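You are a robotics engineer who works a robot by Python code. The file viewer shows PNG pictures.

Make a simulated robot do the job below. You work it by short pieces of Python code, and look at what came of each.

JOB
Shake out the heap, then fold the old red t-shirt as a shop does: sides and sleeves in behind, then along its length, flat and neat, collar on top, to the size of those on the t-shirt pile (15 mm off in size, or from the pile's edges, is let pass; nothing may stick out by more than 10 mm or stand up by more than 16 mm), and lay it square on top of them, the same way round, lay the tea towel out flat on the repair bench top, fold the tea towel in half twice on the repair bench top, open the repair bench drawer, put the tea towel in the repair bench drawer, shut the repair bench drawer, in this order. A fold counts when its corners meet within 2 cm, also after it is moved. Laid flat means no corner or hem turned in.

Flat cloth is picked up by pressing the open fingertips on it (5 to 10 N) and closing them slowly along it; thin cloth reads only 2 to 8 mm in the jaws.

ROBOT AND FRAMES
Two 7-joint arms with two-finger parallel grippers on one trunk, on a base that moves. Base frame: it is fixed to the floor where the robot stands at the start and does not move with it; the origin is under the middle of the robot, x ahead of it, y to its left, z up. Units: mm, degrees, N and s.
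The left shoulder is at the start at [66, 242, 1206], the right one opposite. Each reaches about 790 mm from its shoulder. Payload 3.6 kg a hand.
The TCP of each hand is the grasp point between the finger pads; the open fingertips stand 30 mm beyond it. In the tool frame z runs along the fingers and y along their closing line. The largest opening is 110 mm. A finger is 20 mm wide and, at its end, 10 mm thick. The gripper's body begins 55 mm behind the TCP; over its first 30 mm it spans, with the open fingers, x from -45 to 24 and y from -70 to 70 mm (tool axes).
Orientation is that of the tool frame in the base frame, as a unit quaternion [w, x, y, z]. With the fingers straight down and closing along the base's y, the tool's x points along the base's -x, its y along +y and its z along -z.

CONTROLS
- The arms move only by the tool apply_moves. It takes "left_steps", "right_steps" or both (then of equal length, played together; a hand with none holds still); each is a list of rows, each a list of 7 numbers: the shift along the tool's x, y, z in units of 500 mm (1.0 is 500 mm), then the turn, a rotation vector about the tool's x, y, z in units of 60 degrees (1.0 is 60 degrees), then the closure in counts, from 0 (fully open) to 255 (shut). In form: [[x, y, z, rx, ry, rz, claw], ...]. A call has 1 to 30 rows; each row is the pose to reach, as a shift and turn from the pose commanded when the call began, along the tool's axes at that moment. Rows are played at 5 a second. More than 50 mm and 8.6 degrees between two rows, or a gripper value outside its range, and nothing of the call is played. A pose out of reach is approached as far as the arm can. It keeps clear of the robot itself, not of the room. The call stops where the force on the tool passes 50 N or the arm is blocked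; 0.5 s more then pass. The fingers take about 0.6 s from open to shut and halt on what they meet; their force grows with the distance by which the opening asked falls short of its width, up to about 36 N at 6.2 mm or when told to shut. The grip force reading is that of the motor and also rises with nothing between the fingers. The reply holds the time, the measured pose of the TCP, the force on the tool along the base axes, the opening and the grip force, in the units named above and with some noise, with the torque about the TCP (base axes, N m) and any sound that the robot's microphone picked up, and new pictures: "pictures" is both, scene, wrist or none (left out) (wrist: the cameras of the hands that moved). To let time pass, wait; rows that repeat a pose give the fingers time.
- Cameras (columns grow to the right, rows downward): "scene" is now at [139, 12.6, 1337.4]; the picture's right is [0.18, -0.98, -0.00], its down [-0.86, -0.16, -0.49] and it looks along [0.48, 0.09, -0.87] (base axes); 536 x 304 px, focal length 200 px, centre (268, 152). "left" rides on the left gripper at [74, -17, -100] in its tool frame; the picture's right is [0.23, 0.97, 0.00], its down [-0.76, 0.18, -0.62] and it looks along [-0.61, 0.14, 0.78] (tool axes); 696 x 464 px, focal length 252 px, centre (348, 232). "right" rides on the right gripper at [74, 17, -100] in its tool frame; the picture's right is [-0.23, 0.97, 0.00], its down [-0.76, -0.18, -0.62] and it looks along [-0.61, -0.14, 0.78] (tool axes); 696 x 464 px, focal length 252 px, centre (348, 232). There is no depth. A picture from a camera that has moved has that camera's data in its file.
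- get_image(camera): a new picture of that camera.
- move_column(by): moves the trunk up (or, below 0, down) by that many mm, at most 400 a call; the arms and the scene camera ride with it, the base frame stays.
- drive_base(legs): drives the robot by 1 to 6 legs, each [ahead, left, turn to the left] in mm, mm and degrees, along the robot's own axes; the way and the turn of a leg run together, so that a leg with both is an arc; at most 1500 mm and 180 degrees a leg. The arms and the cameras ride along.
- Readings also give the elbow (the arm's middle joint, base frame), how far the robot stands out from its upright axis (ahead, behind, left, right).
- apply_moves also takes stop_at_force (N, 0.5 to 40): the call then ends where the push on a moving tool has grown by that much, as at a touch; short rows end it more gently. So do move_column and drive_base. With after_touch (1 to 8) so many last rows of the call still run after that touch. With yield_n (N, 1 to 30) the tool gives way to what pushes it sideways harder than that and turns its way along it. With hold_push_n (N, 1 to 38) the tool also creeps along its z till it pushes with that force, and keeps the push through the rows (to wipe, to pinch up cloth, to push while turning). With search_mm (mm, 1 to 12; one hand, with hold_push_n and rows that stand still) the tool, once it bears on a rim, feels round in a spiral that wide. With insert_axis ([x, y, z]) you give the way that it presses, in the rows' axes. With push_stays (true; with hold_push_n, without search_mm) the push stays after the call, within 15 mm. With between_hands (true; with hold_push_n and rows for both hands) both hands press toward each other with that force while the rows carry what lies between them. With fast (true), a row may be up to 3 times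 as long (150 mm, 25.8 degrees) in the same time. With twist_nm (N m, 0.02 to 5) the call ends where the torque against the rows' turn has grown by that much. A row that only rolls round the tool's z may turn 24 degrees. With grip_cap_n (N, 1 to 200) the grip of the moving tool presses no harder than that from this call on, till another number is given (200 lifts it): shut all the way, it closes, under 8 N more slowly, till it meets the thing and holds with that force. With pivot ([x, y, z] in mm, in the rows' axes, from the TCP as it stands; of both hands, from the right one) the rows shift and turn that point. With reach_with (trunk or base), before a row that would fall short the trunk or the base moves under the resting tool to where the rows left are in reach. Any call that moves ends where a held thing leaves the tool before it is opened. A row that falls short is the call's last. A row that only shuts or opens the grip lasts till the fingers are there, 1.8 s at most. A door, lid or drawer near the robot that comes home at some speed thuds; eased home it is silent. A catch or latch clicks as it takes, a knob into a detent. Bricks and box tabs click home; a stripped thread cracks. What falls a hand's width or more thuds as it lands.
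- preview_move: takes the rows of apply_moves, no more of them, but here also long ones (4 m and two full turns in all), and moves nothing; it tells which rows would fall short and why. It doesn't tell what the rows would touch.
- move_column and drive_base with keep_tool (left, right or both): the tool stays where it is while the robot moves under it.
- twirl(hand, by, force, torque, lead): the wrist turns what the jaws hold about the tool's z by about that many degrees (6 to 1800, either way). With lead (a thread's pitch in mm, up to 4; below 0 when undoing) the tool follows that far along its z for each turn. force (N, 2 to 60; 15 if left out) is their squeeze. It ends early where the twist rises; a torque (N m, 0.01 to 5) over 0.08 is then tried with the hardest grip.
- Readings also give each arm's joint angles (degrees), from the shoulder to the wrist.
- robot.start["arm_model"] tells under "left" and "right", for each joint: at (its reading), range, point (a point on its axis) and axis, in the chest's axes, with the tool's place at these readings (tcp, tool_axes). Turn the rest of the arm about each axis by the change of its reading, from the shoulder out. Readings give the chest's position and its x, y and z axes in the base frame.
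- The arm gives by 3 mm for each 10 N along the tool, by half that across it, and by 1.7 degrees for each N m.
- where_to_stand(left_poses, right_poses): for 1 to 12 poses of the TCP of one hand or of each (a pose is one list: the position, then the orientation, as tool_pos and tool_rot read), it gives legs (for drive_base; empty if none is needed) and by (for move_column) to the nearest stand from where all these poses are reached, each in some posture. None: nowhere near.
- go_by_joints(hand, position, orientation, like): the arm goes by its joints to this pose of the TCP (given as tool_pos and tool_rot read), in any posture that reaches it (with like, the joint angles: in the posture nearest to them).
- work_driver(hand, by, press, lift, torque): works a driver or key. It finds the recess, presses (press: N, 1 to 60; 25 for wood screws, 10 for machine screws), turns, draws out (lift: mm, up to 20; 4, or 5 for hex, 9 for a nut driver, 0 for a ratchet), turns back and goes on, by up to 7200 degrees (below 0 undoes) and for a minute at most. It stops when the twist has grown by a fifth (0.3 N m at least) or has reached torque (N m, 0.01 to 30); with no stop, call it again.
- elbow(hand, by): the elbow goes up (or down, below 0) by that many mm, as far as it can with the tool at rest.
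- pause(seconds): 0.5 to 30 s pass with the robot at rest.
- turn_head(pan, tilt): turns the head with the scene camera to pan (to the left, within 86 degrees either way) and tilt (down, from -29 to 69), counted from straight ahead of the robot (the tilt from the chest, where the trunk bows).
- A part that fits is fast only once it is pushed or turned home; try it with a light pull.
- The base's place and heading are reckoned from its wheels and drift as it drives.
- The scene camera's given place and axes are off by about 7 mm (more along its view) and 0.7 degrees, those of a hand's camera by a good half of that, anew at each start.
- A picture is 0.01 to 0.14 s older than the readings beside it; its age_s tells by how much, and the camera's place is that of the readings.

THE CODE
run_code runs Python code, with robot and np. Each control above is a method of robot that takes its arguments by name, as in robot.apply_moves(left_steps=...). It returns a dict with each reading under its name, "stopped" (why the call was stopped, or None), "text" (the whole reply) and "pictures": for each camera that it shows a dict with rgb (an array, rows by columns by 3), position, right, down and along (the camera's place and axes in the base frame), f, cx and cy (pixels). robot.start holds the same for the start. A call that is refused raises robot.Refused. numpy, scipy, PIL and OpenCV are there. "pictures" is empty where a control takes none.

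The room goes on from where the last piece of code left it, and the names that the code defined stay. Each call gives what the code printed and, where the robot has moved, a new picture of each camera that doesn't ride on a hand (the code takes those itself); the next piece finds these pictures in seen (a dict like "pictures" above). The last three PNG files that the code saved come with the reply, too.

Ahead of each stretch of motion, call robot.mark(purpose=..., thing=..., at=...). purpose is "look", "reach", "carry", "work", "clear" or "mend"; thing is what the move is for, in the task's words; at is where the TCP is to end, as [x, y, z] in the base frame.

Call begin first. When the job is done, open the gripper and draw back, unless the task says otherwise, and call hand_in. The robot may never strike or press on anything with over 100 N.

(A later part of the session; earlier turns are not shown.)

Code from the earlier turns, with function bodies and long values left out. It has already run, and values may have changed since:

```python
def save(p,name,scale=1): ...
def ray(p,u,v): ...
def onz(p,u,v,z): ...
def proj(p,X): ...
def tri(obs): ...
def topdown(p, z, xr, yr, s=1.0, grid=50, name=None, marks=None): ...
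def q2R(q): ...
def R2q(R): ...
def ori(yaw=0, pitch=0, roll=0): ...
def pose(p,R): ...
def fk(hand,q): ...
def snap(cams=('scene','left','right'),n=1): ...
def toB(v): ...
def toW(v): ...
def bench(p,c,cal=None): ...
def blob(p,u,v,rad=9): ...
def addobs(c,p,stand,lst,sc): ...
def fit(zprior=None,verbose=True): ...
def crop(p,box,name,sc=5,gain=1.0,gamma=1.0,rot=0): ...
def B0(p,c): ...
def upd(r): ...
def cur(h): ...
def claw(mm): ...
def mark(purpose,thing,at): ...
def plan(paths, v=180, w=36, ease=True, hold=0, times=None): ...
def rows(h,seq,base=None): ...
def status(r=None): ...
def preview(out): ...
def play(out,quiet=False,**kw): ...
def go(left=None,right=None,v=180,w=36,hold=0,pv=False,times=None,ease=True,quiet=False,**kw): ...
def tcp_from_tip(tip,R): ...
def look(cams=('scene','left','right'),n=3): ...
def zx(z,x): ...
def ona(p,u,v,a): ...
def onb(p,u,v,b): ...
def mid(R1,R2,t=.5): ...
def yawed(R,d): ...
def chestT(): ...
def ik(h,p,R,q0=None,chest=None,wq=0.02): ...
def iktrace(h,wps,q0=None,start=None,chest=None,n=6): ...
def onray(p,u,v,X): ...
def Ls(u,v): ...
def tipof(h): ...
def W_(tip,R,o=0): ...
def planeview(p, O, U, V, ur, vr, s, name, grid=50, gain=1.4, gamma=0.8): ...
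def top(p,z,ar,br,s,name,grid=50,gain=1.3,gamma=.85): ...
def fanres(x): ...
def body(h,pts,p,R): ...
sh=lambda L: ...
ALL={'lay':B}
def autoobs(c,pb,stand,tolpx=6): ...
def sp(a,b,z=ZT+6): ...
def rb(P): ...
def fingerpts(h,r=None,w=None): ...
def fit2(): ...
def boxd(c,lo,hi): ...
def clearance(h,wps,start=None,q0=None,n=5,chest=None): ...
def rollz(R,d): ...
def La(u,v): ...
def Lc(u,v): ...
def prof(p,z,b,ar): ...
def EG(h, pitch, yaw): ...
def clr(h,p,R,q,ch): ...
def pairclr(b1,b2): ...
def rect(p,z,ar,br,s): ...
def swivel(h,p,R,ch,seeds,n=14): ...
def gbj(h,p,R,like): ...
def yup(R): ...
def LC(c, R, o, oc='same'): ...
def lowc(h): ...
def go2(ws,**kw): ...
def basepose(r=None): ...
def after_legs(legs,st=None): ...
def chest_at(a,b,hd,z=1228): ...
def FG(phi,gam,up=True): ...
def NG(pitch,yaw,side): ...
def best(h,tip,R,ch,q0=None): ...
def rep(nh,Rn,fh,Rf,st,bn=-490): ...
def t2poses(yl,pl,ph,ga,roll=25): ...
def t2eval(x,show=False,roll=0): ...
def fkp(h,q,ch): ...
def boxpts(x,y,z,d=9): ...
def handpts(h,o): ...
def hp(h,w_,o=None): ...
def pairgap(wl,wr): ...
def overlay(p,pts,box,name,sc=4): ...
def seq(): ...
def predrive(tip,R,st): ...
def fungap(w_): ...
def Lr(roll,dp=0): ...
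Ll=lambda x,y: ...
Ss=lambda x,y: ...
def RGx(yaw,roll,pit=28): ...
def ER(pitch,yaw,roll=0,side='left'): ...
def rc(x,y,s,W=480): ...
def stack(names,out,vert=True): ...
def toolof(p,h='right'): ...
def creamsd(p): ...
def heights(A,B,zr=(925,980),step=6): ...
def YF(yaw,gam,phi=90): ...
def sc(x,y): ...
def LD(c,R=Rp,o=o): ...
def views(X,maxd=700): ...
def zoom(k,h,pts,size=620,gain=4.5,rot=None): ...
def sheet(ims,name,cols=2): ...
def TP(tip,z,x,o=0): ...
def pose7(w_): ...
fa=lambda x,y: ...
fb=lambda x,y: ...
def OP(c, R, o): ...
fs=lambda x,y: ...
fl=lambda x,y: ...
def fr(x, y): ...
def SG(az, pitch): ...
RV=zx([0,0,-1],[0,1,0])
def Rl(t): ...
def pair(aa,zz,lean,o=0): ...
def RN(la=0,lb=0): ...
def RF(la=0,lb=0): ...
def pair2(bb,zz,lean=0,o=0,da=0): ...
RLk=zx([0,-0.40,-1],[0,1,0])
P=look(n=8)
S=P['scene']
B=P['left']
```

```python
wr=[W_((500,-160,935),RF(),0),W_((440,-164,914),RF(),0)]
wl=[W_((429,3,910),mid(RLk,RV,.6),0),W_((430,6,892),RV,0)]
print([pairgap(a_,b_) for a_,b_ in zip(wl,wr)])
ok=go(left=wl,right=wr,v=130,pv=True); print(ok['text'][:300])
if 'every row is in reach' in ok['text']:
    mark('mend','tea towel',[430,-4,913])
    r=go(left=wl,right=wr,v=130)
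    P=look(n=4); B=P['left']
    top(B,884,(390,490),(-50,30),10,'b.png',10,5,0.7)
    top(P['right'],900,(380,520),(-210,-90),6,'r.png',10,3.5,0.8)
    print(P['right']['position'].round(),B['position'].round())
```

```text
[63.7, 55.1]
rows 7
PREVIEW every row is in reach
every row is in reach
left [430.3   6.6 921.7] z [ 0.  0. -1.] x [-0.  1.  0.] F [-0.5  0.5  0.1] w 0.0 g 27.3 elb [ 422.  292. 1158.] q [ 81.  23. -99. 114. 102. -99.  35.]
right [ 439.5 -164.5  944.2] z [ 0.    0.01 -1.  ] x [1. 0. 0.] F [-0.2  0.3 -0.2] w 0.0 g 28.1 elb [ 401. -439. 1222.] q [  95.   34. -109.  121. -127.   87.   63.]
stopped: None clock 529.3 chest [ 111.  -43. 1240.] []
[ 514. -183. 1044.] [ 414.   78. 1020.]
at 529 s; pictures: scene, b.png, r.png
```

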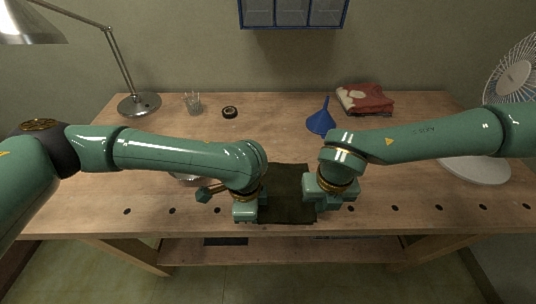

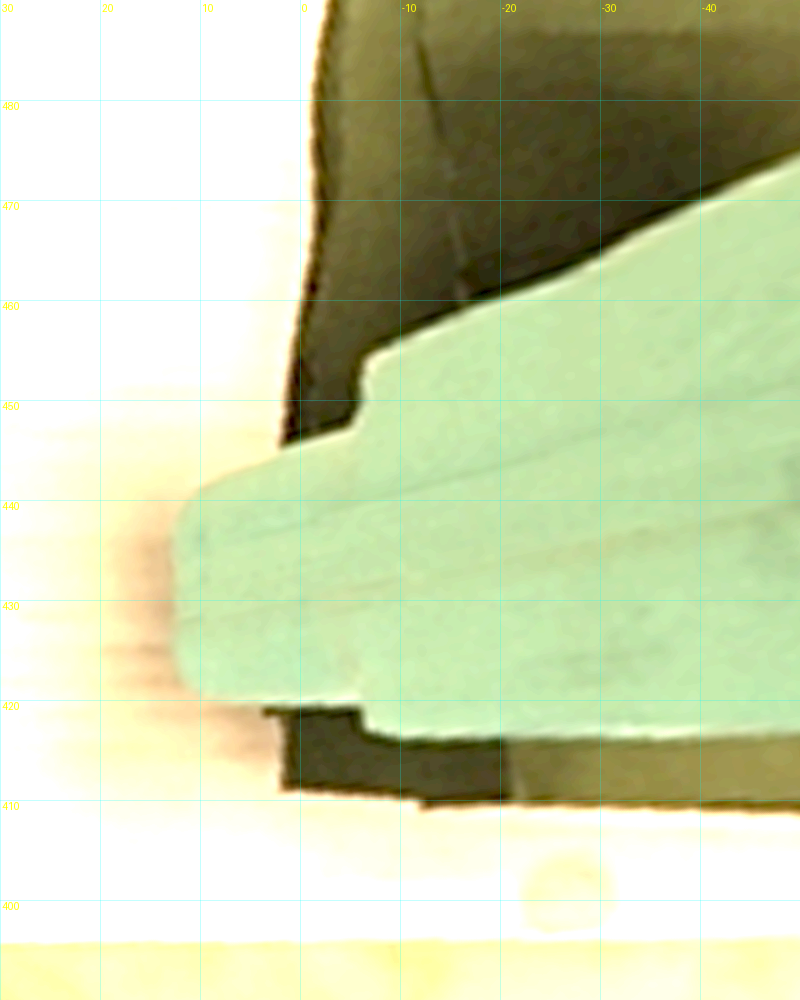

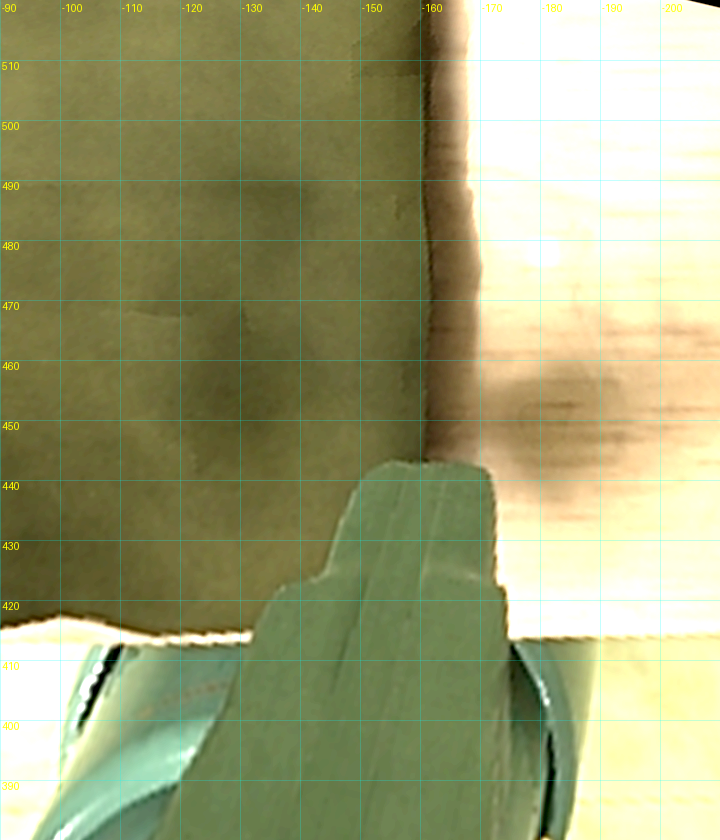

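```python
r=go(left=[W_((430,5,885),RV,0)],right=[W_((440,-164,894),RF(),0)],times=[0.8],ease=False,quiet=True)
r=play({h:[(cur(h)[0],cur(h)[1],255)]*5 for h in ('left','right')},hold_push_n=2.5)
tl=tipof('left'); print(tl,tipof('right'))
P0=look(('left','right'),n=2)
r=go(left=[(cur('left')[0]+[-4,-10,0],cur('left')[1],0)],times=[0.8],ease=False)
P=look(n=4); B=P['left']
top(B,884,(390,490),(-50,30),9,'b.png',10,5,0.7)
crop(P['right'],(60,100,450,300),'r.png',3,3.5,0.8)
top(P['scene'],888,(380,640),(-200,60),4,'s.png',20,3.2,0.8)
```

```text
left [429.6   4.4 912.9] z [ 0.  0. -1.] x [-0.  1.  0.] F [-1.3  1.   3.9] w 0.0 g 28.0 elb [ 420.  290. 1152.] q [ 80.  23. -99. 113. 101. -99.  34.]
right [ 440.  -164.   919.2] z [-0. -0. -1.] x [ 1.  0. -0.] F [ 0.1  0.4 -0.2] w 0.0 g 28.4 elb [ 403. -433. 1207.] q [  92.   33. -111.  118. -129.   85.   63.]
stopped: None clock 531.8 chest [ 111.  -43. 1240.] []
[429.64442604   4.35742746 882.9       ] [ 439.82631129 -164.14073341  889.20047982]
left [425.5  -4.3 913. ] z [ 0.  0. -1.] x [-0.  1.  0.] F [0.  1.8 4.2] w 0.0 g 27.1 elb [ 422.  280. 1152.] q [  80.   21. -100.  113.  101.  -99.   36.]
right [ 440.1 -163.9  919.4] z [-0. -0. -1.] x [ 1.  0. -0.] F [-0.   0.4  0. ] w 0.0 g 28.2 elb [ 403. -433. 1207.] q [  92.   33. -111.  118. -129.   85.   63.]
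stopped: None clock 533.0 chest [ 111.  -43. 1240.] []
at 533 s; pictures: scene, b.png, r.png, s.png
```

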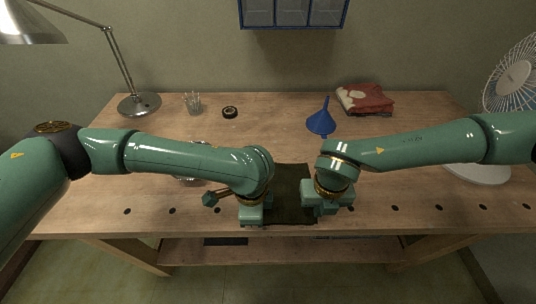

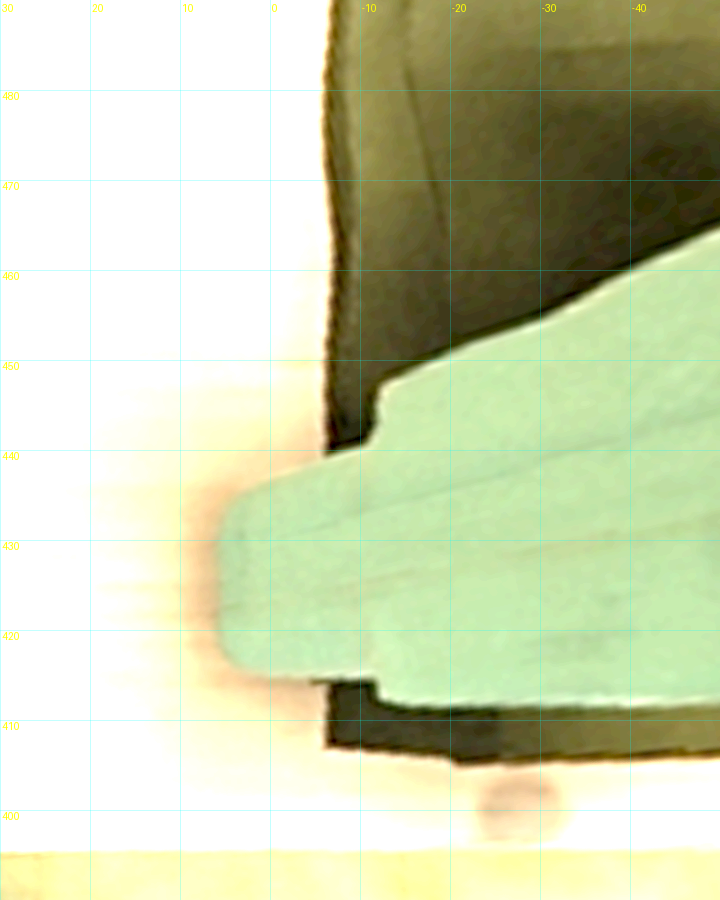

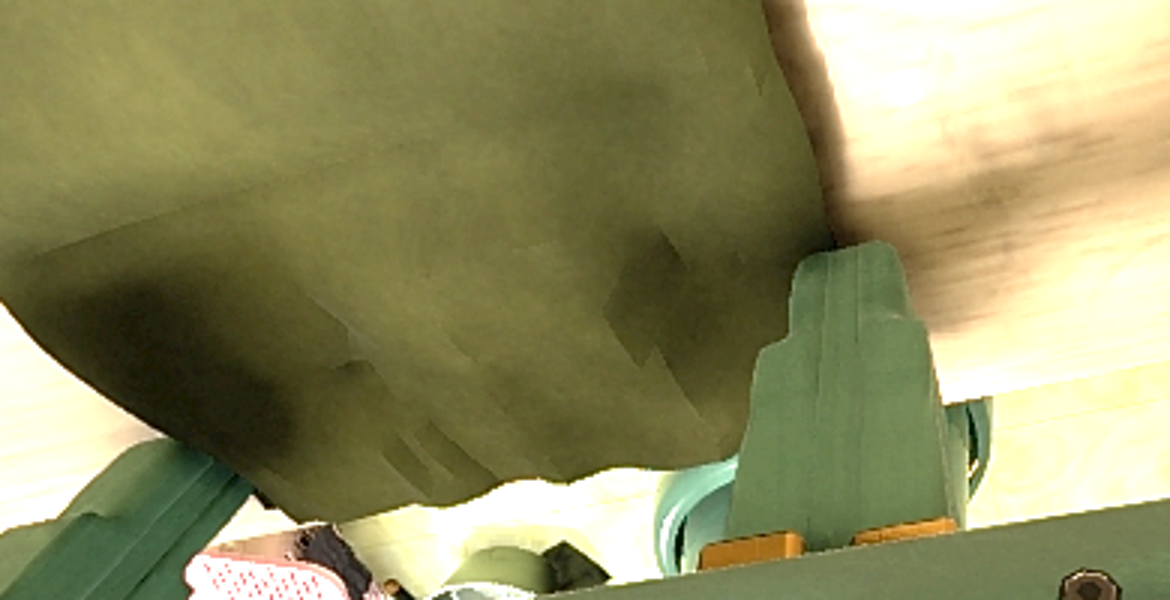

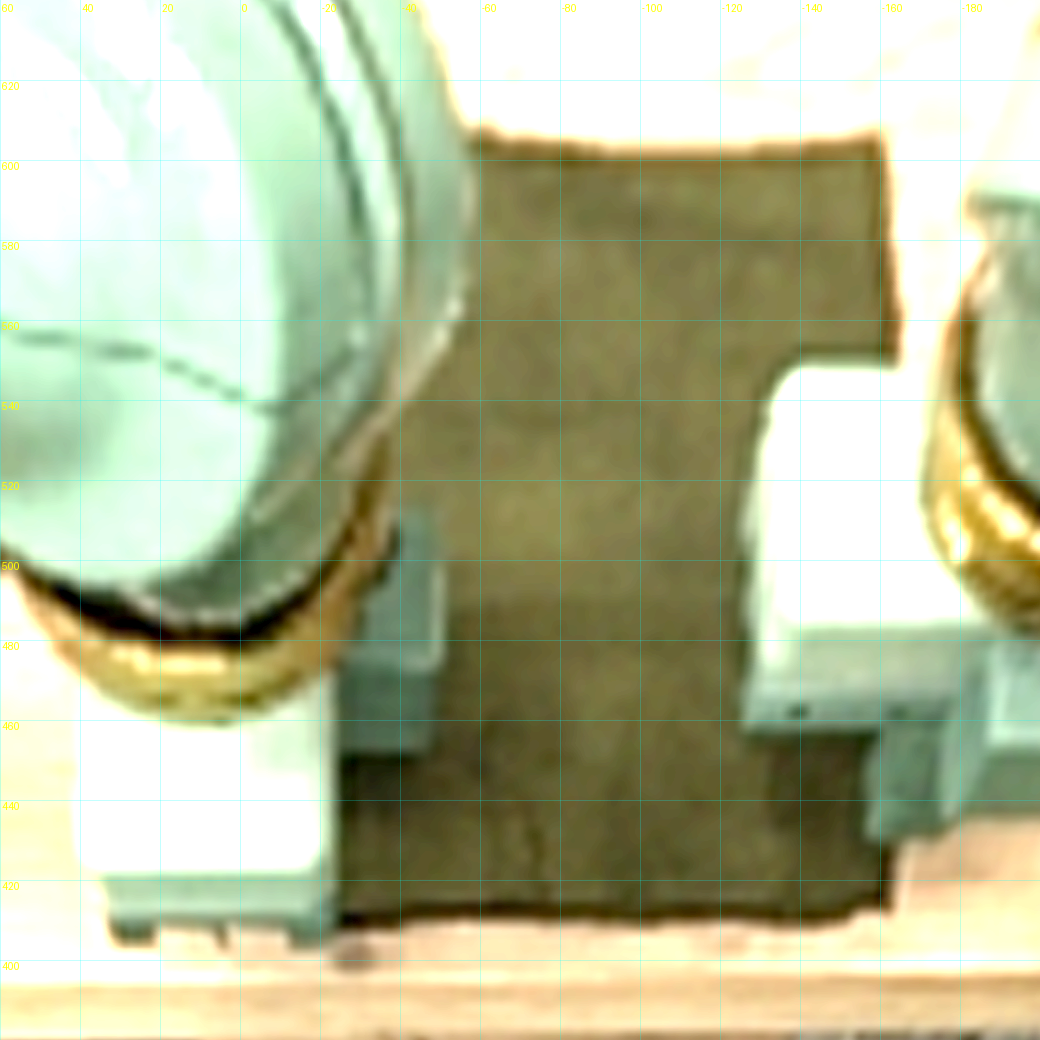

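```python
r=go(right=[(cur('right')[0]+[0,0,-2.4],cur('right')[1],0)],times=[0.4],ease=False)
print(tipof('right'))
r=go(left=[W_((425.5,-3,889),RV,0),W_((424,12,893),RV,0)],times=[0.3,0.4],ease=False)
P=look(n=6); B=P['left']
top(B,884,(390,490),(-50,30),9,'b.png',10,5,0.7)
crop(B,(270,130,420,260),'l.png',7,5,0.7)
top(P['scene'],888,(380,640),(-200,60),4,'s.png',20,3.2,0.8)
```

```text
left [425.5  -4.4 913. ] z [ 0.  0. -1.] x [-0.  1.  0.] F [-0.2  1.8  4. ] w 0.0 g 27.4 elb [ 423.  280. 1152.] q [  80.   21. -100.  113.  101.  -99.   36.]
right [ 440.2 -163.9  917.4] z [-0. -0. -1.] x [ 1.  0. -0.] F [0.  0.3 0.1] w 0.0 g 28.2 elb [ 403. -433. 1206.] q [  92.   33. -111.  118. -129.   85.   63.]
stopped: None clock 534.0 chest [ 111.  -43. 1240.] []
[ 440.0507055  -163.96854968  887.40047982]
left [424.4  10.8 921.9] z [ 0.  0. -1.] x [-0.  1.  0.] F [-0.3  0.4  0. ] w 0.0 g 27.1 elb [ 420.  297. 1159.] q [ 82.  24. -99. 116. 102. -99.  35.]
right [ 440.4 -163.9  917.3] z [-0. -0. -1.] x [ 1.  0. -0.] F [0.  0.3 0.3] w 0.0 g 28.4 elb [ 403. -433. 1206.] q [  92.   33. -111.  118. -129.   85.   63.]
stopped: None clock 535.4 chest [ 111.  -43. 1240.] []
at 535 s; pictures: scene, b.png, l.png, s.png
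```

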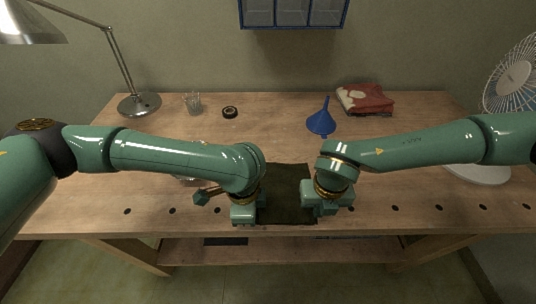

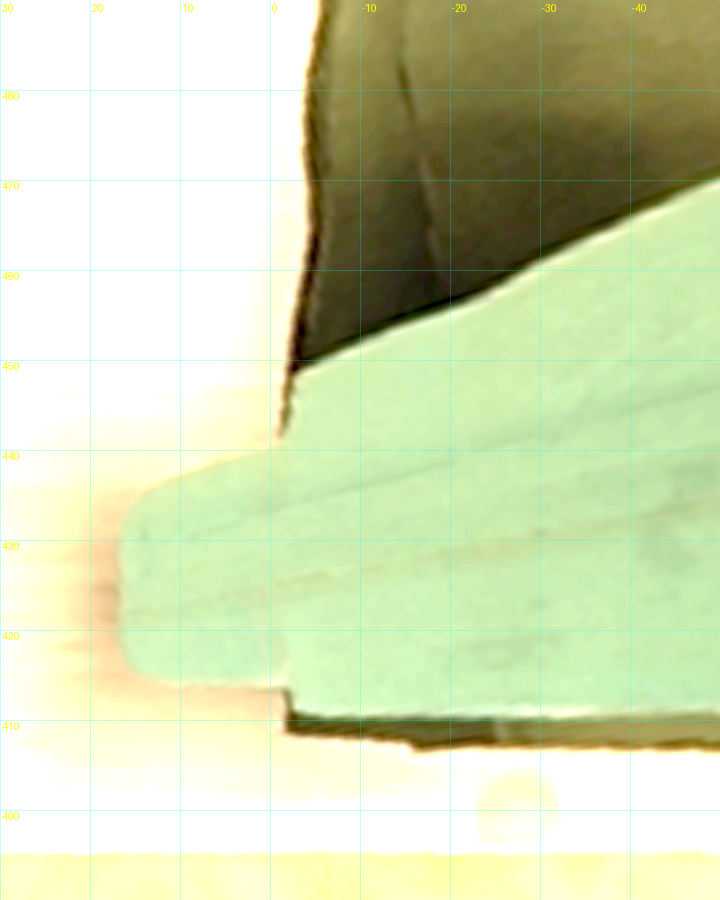

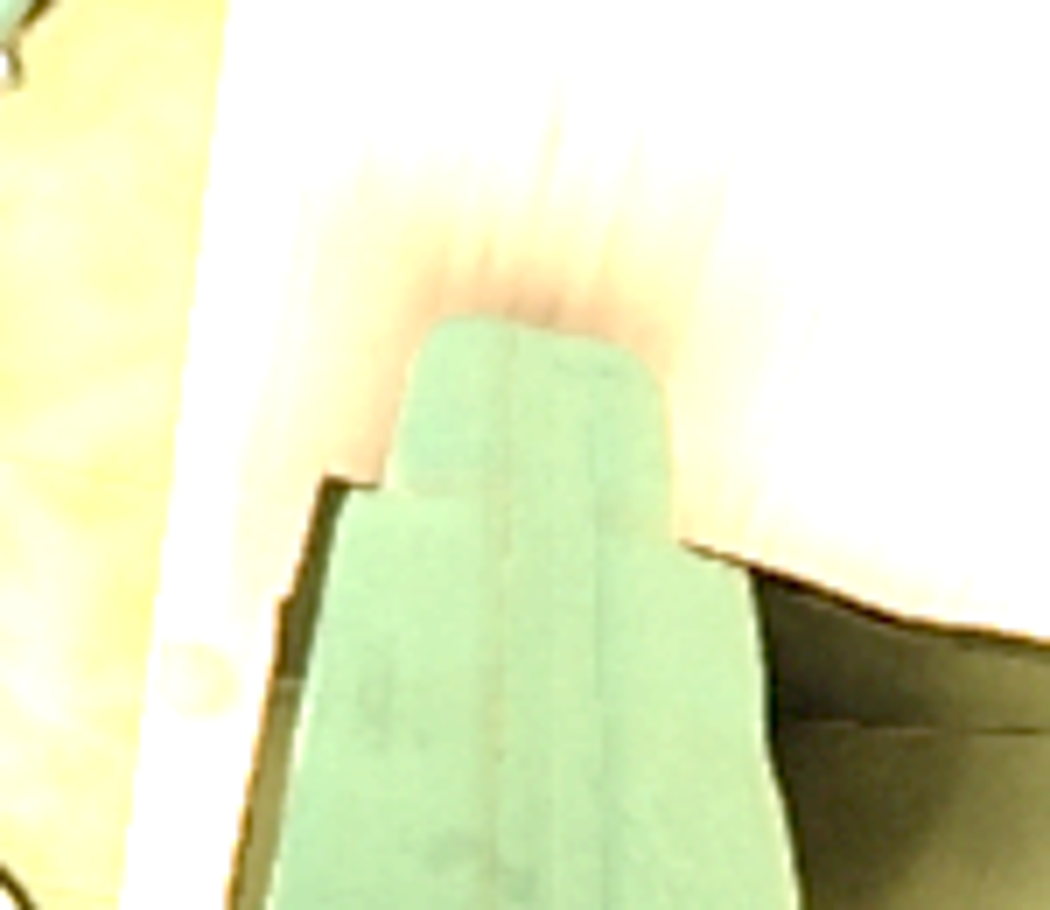

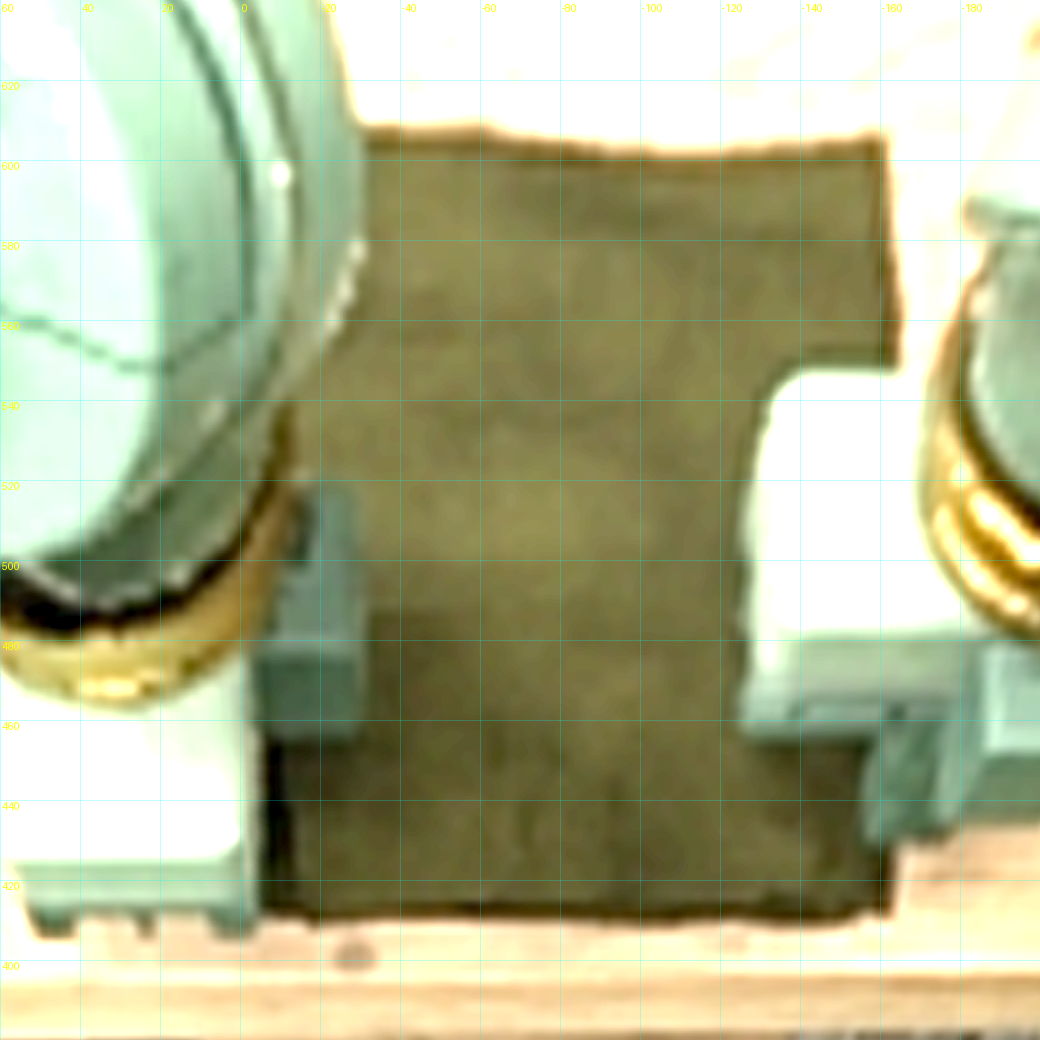

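```python
wr=[W_((440,-163,893),RF(),0),W_((440,-152,893),RF(),0),W_((440,-152,893),RF(),0)]
wl=[W_((428,8,905),RV,0),W_((433,-10,914),RV,0),W_((433,-20,914),RV,0)]
r=go(left=wl,right=wr,times=[0.3,0.7,0.2],ease=False)
P=look(n=6); B=P['left']
top(B,884,(390,490),(-50,30),9,'b.png',10,5,0.7)
top(B,896,(390,490),(-50,30),9,'b2.png',10,5,0.7)
top(P['scene'],888,(380,640),(-200,60),4,'s.png',20,3.2,0.8)
```

```text
left [432.2 -19.4 943.4] z [-0. -0. -1.] x [ 0.  1. -0.] F [-0.7  0.6  0. ] w 0.0 g 27.1 elb [ 432.  268. 1174.] q [  85.   18.  -98.  112.  107. -100.   36.]
right [ 439.9 -151.6  922.9] z [-0. -0. -1.] x [ 1.  0. -0.] F [ 0.1  0.3 -0.3] w 0.0 g 27.8 elb [ 408. -423. 1207.] q [  92.   31. -110.  118. -129.   86.   64.]
stopped: None clock 537.1 chest [ 111.  -43. 1240.] []
at 537 s; pictures: scene, b.png, b2.png, s.png
```

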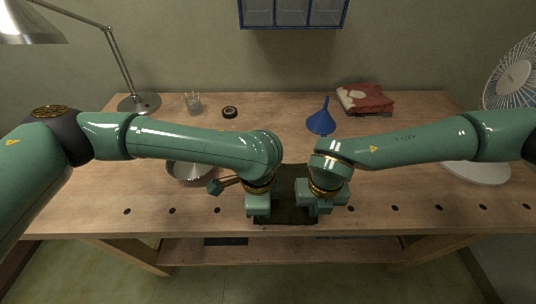

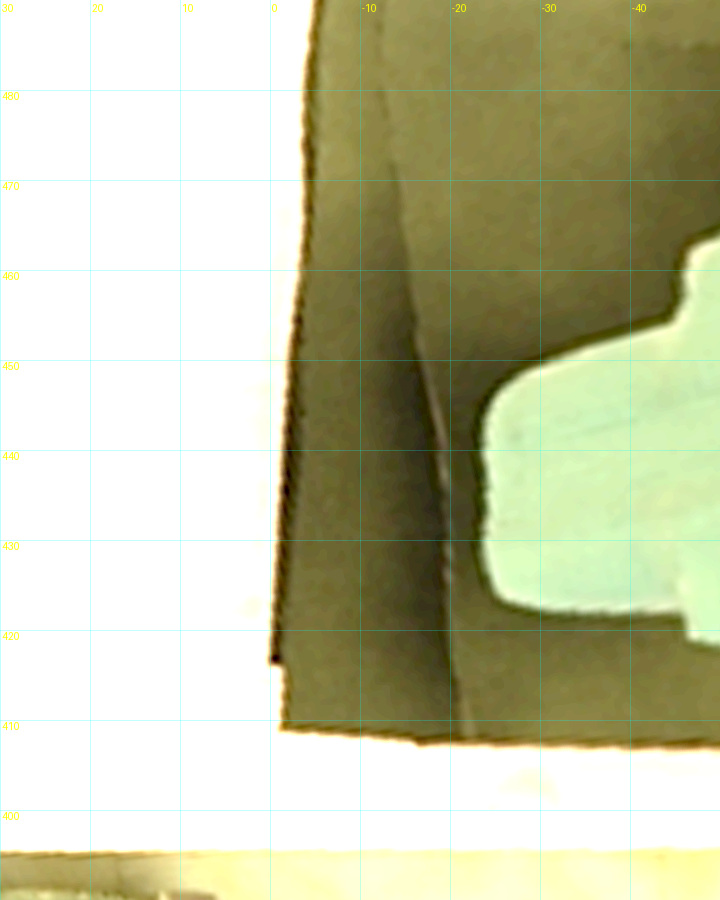

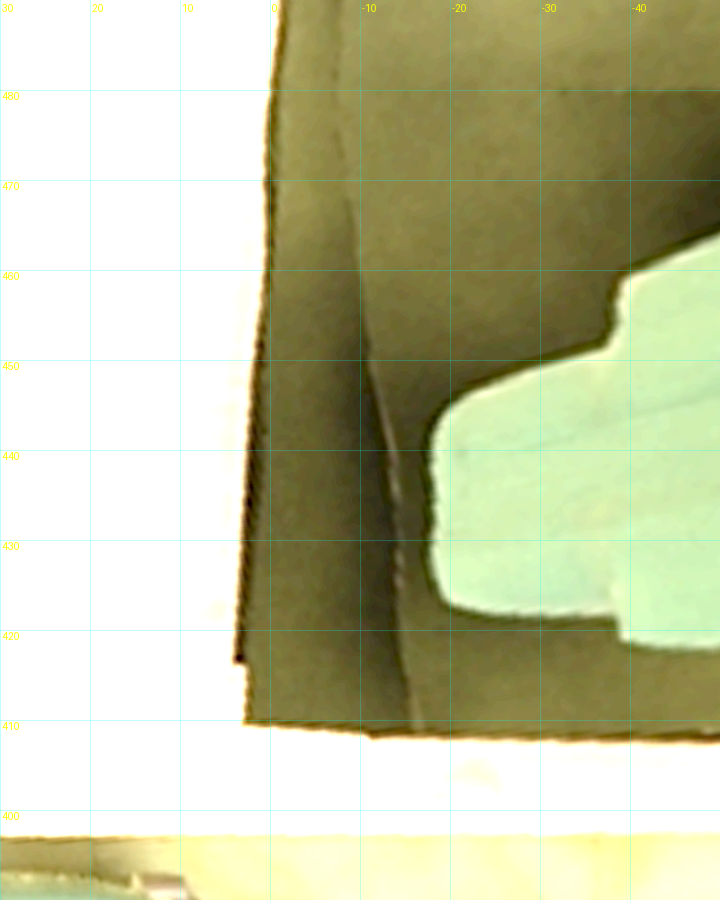

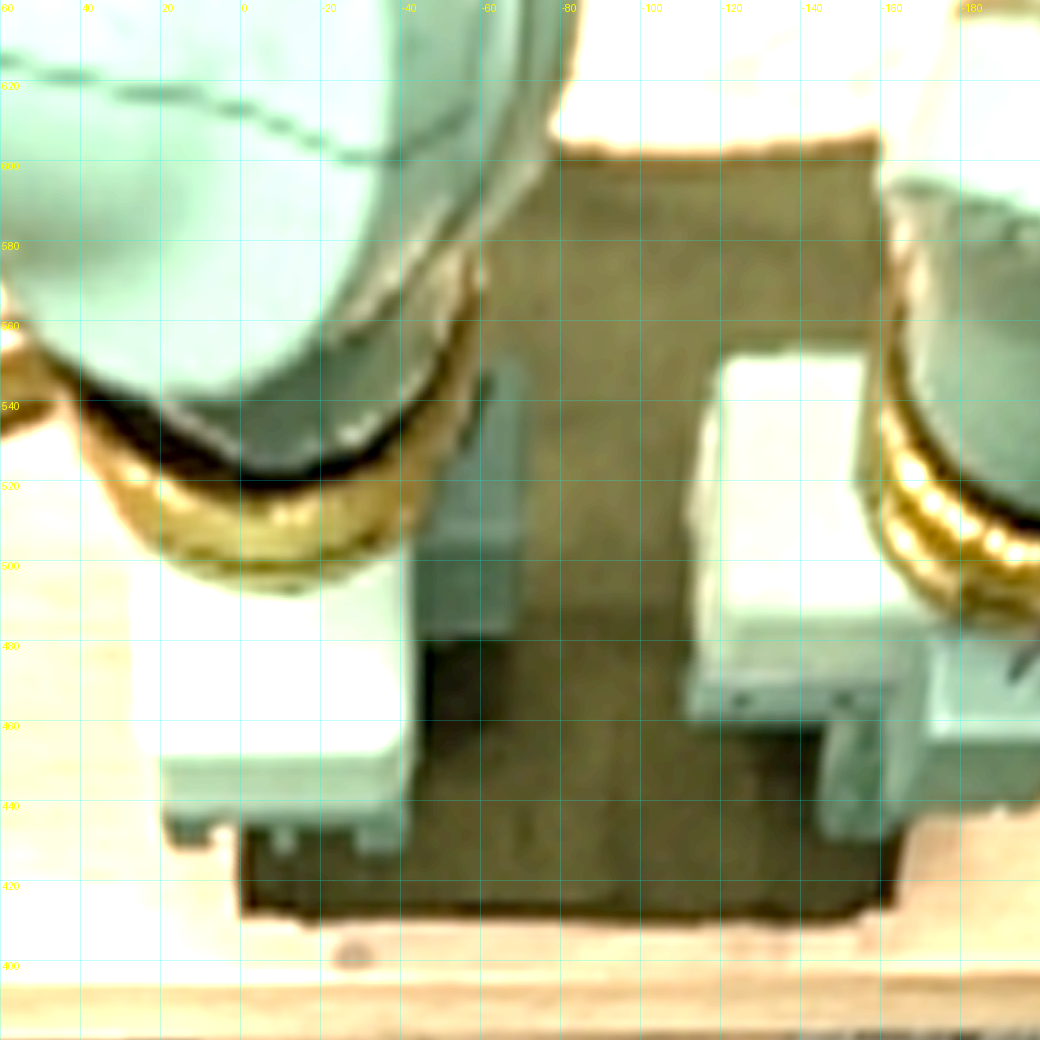

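```python
wl=[W_((427,-29,897),RV,0),W_((426,-30,886.3),RV,0),W_((427,-19,886.3),RV,0),W_((427,-19,886.3),RV,0)]
wr=[W_((440,-160,910),RF(),0),W_((442,-175,925),RF(),0),W_((445,-195,940),RF(),0),W_((445,-198,942),RF(),0)]
r=go(left=wl,right=wr,times=[0.4,0.4,0.8,0.2],ease=False)
P=look(n=6); B=P['left']
top(B,885,(390,490),(-50,30),9,'b.png',10,5,0.7)
top(P['scene'],888,(380,640),(-200,60),4,'s.png',20,3.2,0.8)
top(P['right'],890,(380,520),(-190,20),5,'r.png',10,3.5,0.8)
```

```text
left [427.7 -19.6 916.7] z [ 0. -0. -1.] x [ 0.  1. -0.] F [-0.8  0.5  0. ] w 0.0 g 27.2 elb [ 428.  267. 1156.] q [  81.   18. -100.  111.  102.  -98.   36.]
right [ 444.6 -199.1  971.1] z [ 0.    0.01 -1.  ] x [ 1. -0.  0.] F [-0.3  0.3 -0.1] w 0.0 g 28.3 elb [ 381. -471. 1240.] q [  99.   41. -108.  124. -124.   89.   57.]
stopped: None clock 539.1 chest [ 111.  -43. 1240.] []
at 539 s; pictures: scene, b.png, s.png, r.png
```

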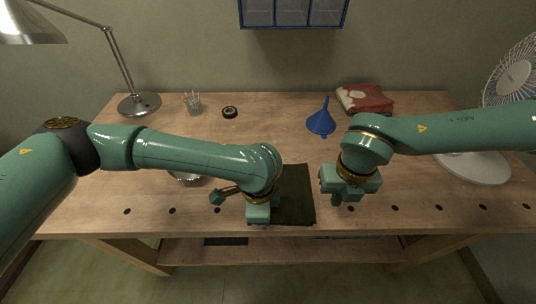

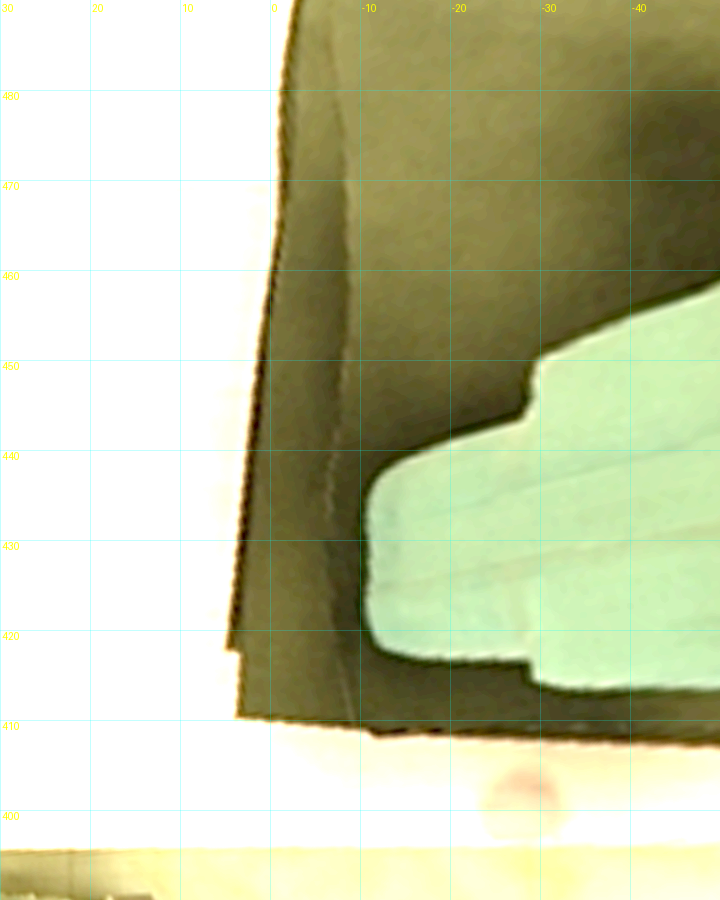

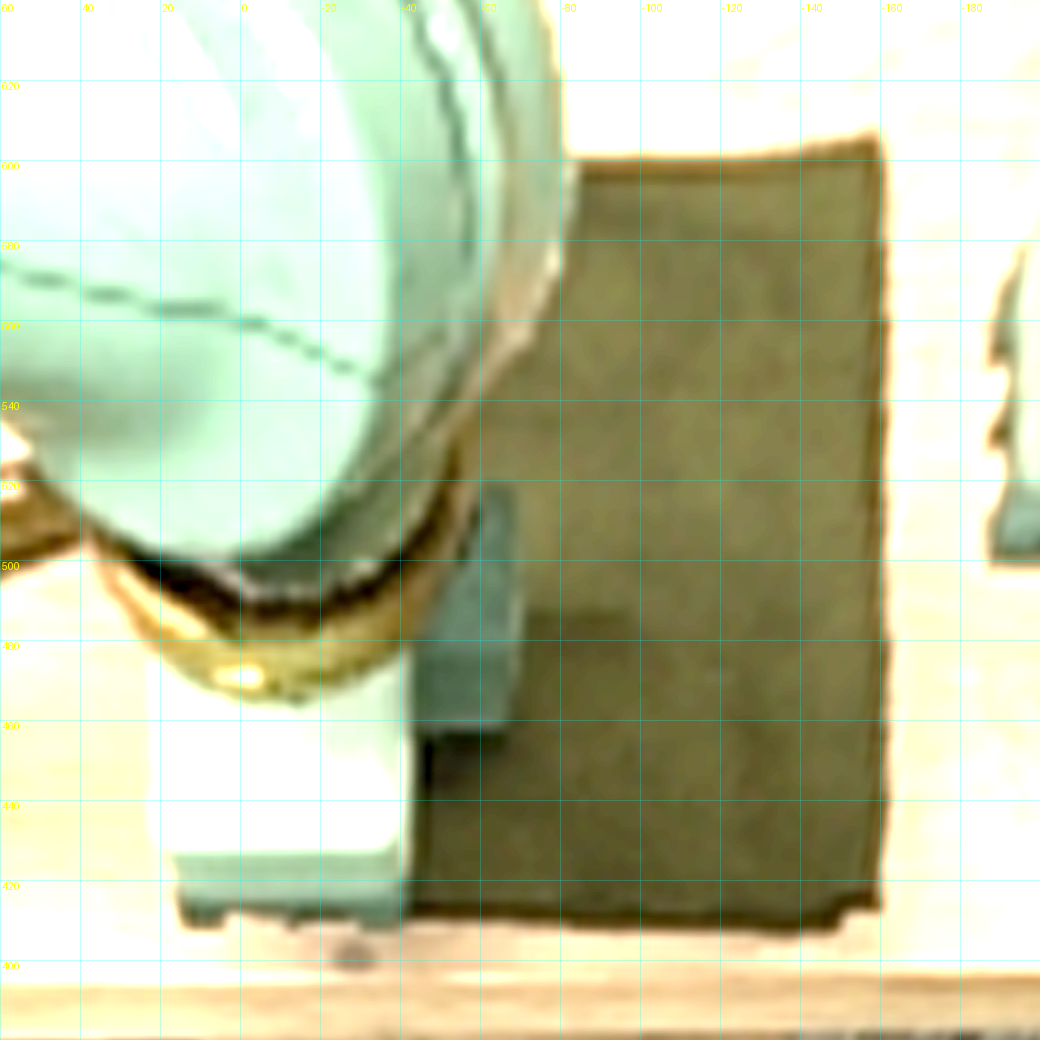

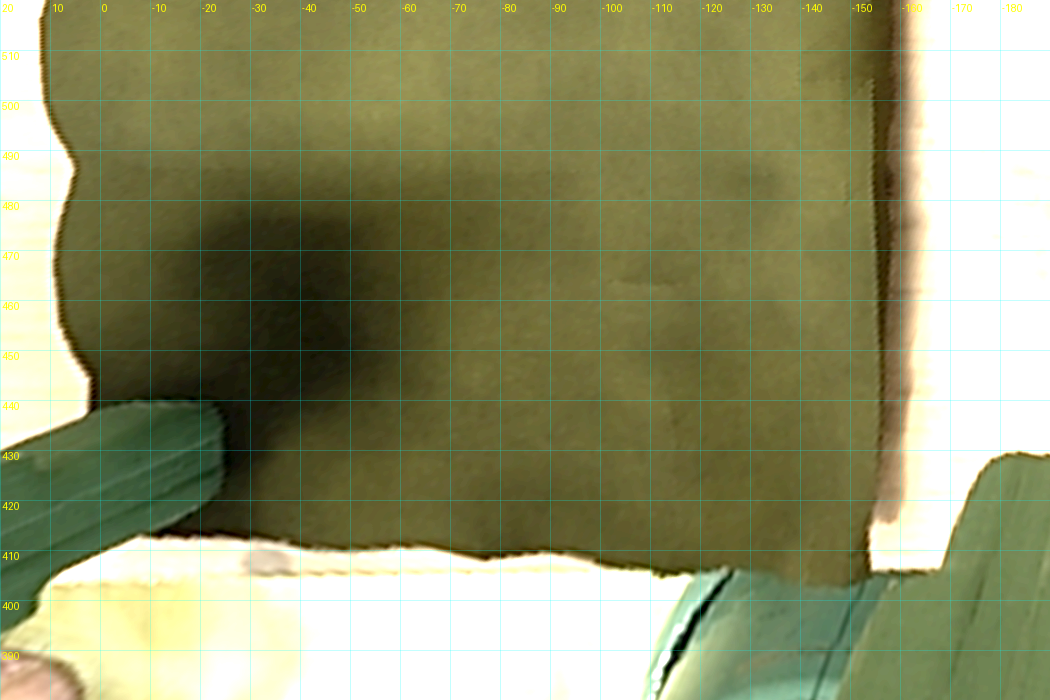

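```python
r=go(left=[W_((427.5,-19,881),RV,0)],times=[0.4],ease=False,stop_at_force=3,quiet=True); print(tipof('left'))
mark('clear','tea towel',[410,50,975])
r=go(left=[W_((427,-18,900),RV,0),W_((412,40,940),zx([0.1,-0.25,-1],[0,1,0]),0)],v=110)
P=look(n=8); B=P['left']; ALL['fold2c']=P
top(B,884,(395,445),(-35,20),16,'b.png',5,5,0.7)
top(P['scene'],888,(380,640),(-200,60),4,'s.png',20,3.2,0.8)
top(B,884,(390,650),(-80,30),4,'r.png',10,4,0.8); print(B['position'].round())
```

```text
[427.2294199  -19.2601116  885.40047992]
left [409.8  47.7 967.7] z [ 0.09 -0.25 -0.96] x [ 0.03  0.97 -0.25] F [-0.7  0.6 -0.3] w 0.0 g 27.3 elb [ 375.  383. 1167.] q [ 80.  42. -92. 133.  92. -89.  28.]
right [ 444.7 -198.9  971. ] z [ 0.    0.01 -1.  ] x [ 1. -0.  0.] F [-0.2  0.3 -0.3] w 0.0 g 28.3 elb [ 381. -471. 1240.] q [  99.   41. -108.  124. -124.   89.   57.]
stopped: None clock 541.6 chest [ 111.  -43. 1240.] []
[ 388.  141. 1044.]
at 542 s; pictures: scene, b.png, s.png, r.png
```

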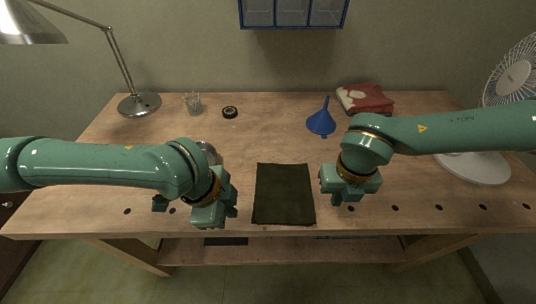

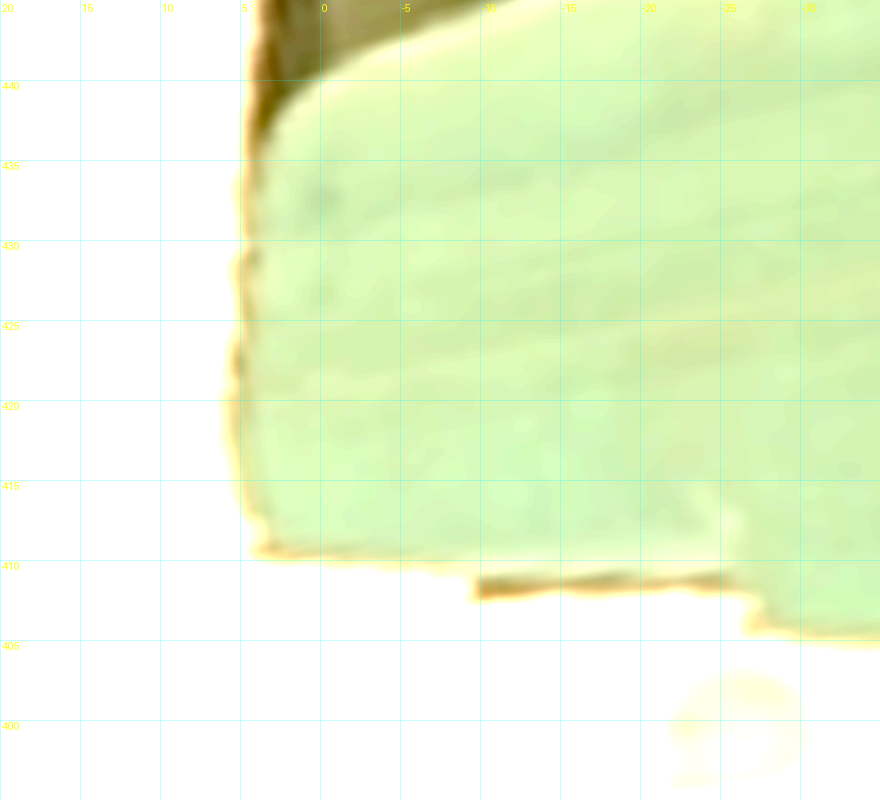

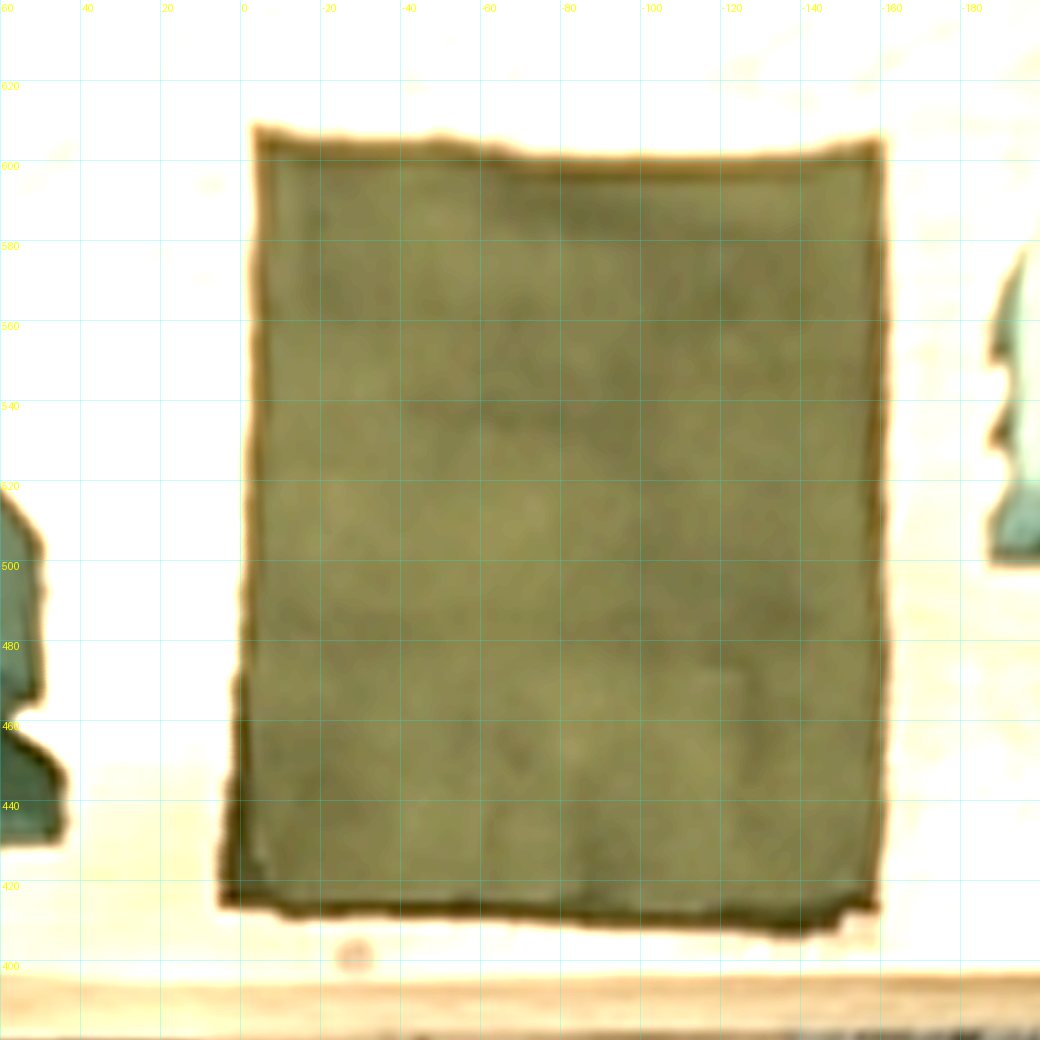

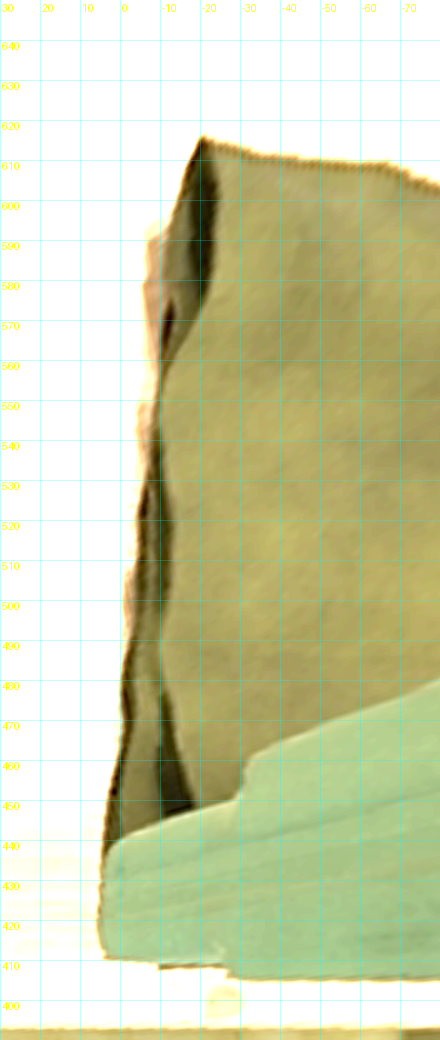

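```python
N1=ALL['n1']['left']; N2=ALL['n2']['left']
crop(N1,(365,65,470,140),'a.png',10,3,0.65)
crop(N2,(380,100,530,200),'b.png',7,3,0.65)
for k,Pp in ALL.items():
    for c in ('left','right'):
        if c in Pp and Pp[c]['position'][2]<860:
            uv=proj(Pp[c],[440,-110,755]); print(k,c,Pp[c]['position'].round(),np.round(uv))
```

```text
n1 left [249.  88. 784.] [408.  85.]
n2 left [291.  -8. 747.] [440. 134.]
n3 left [291. -11. 747.] [444. 135.]
n4 left [293. -14. 747.] [445. 136.]
at 542 s; pictures: a.png, b.png
```

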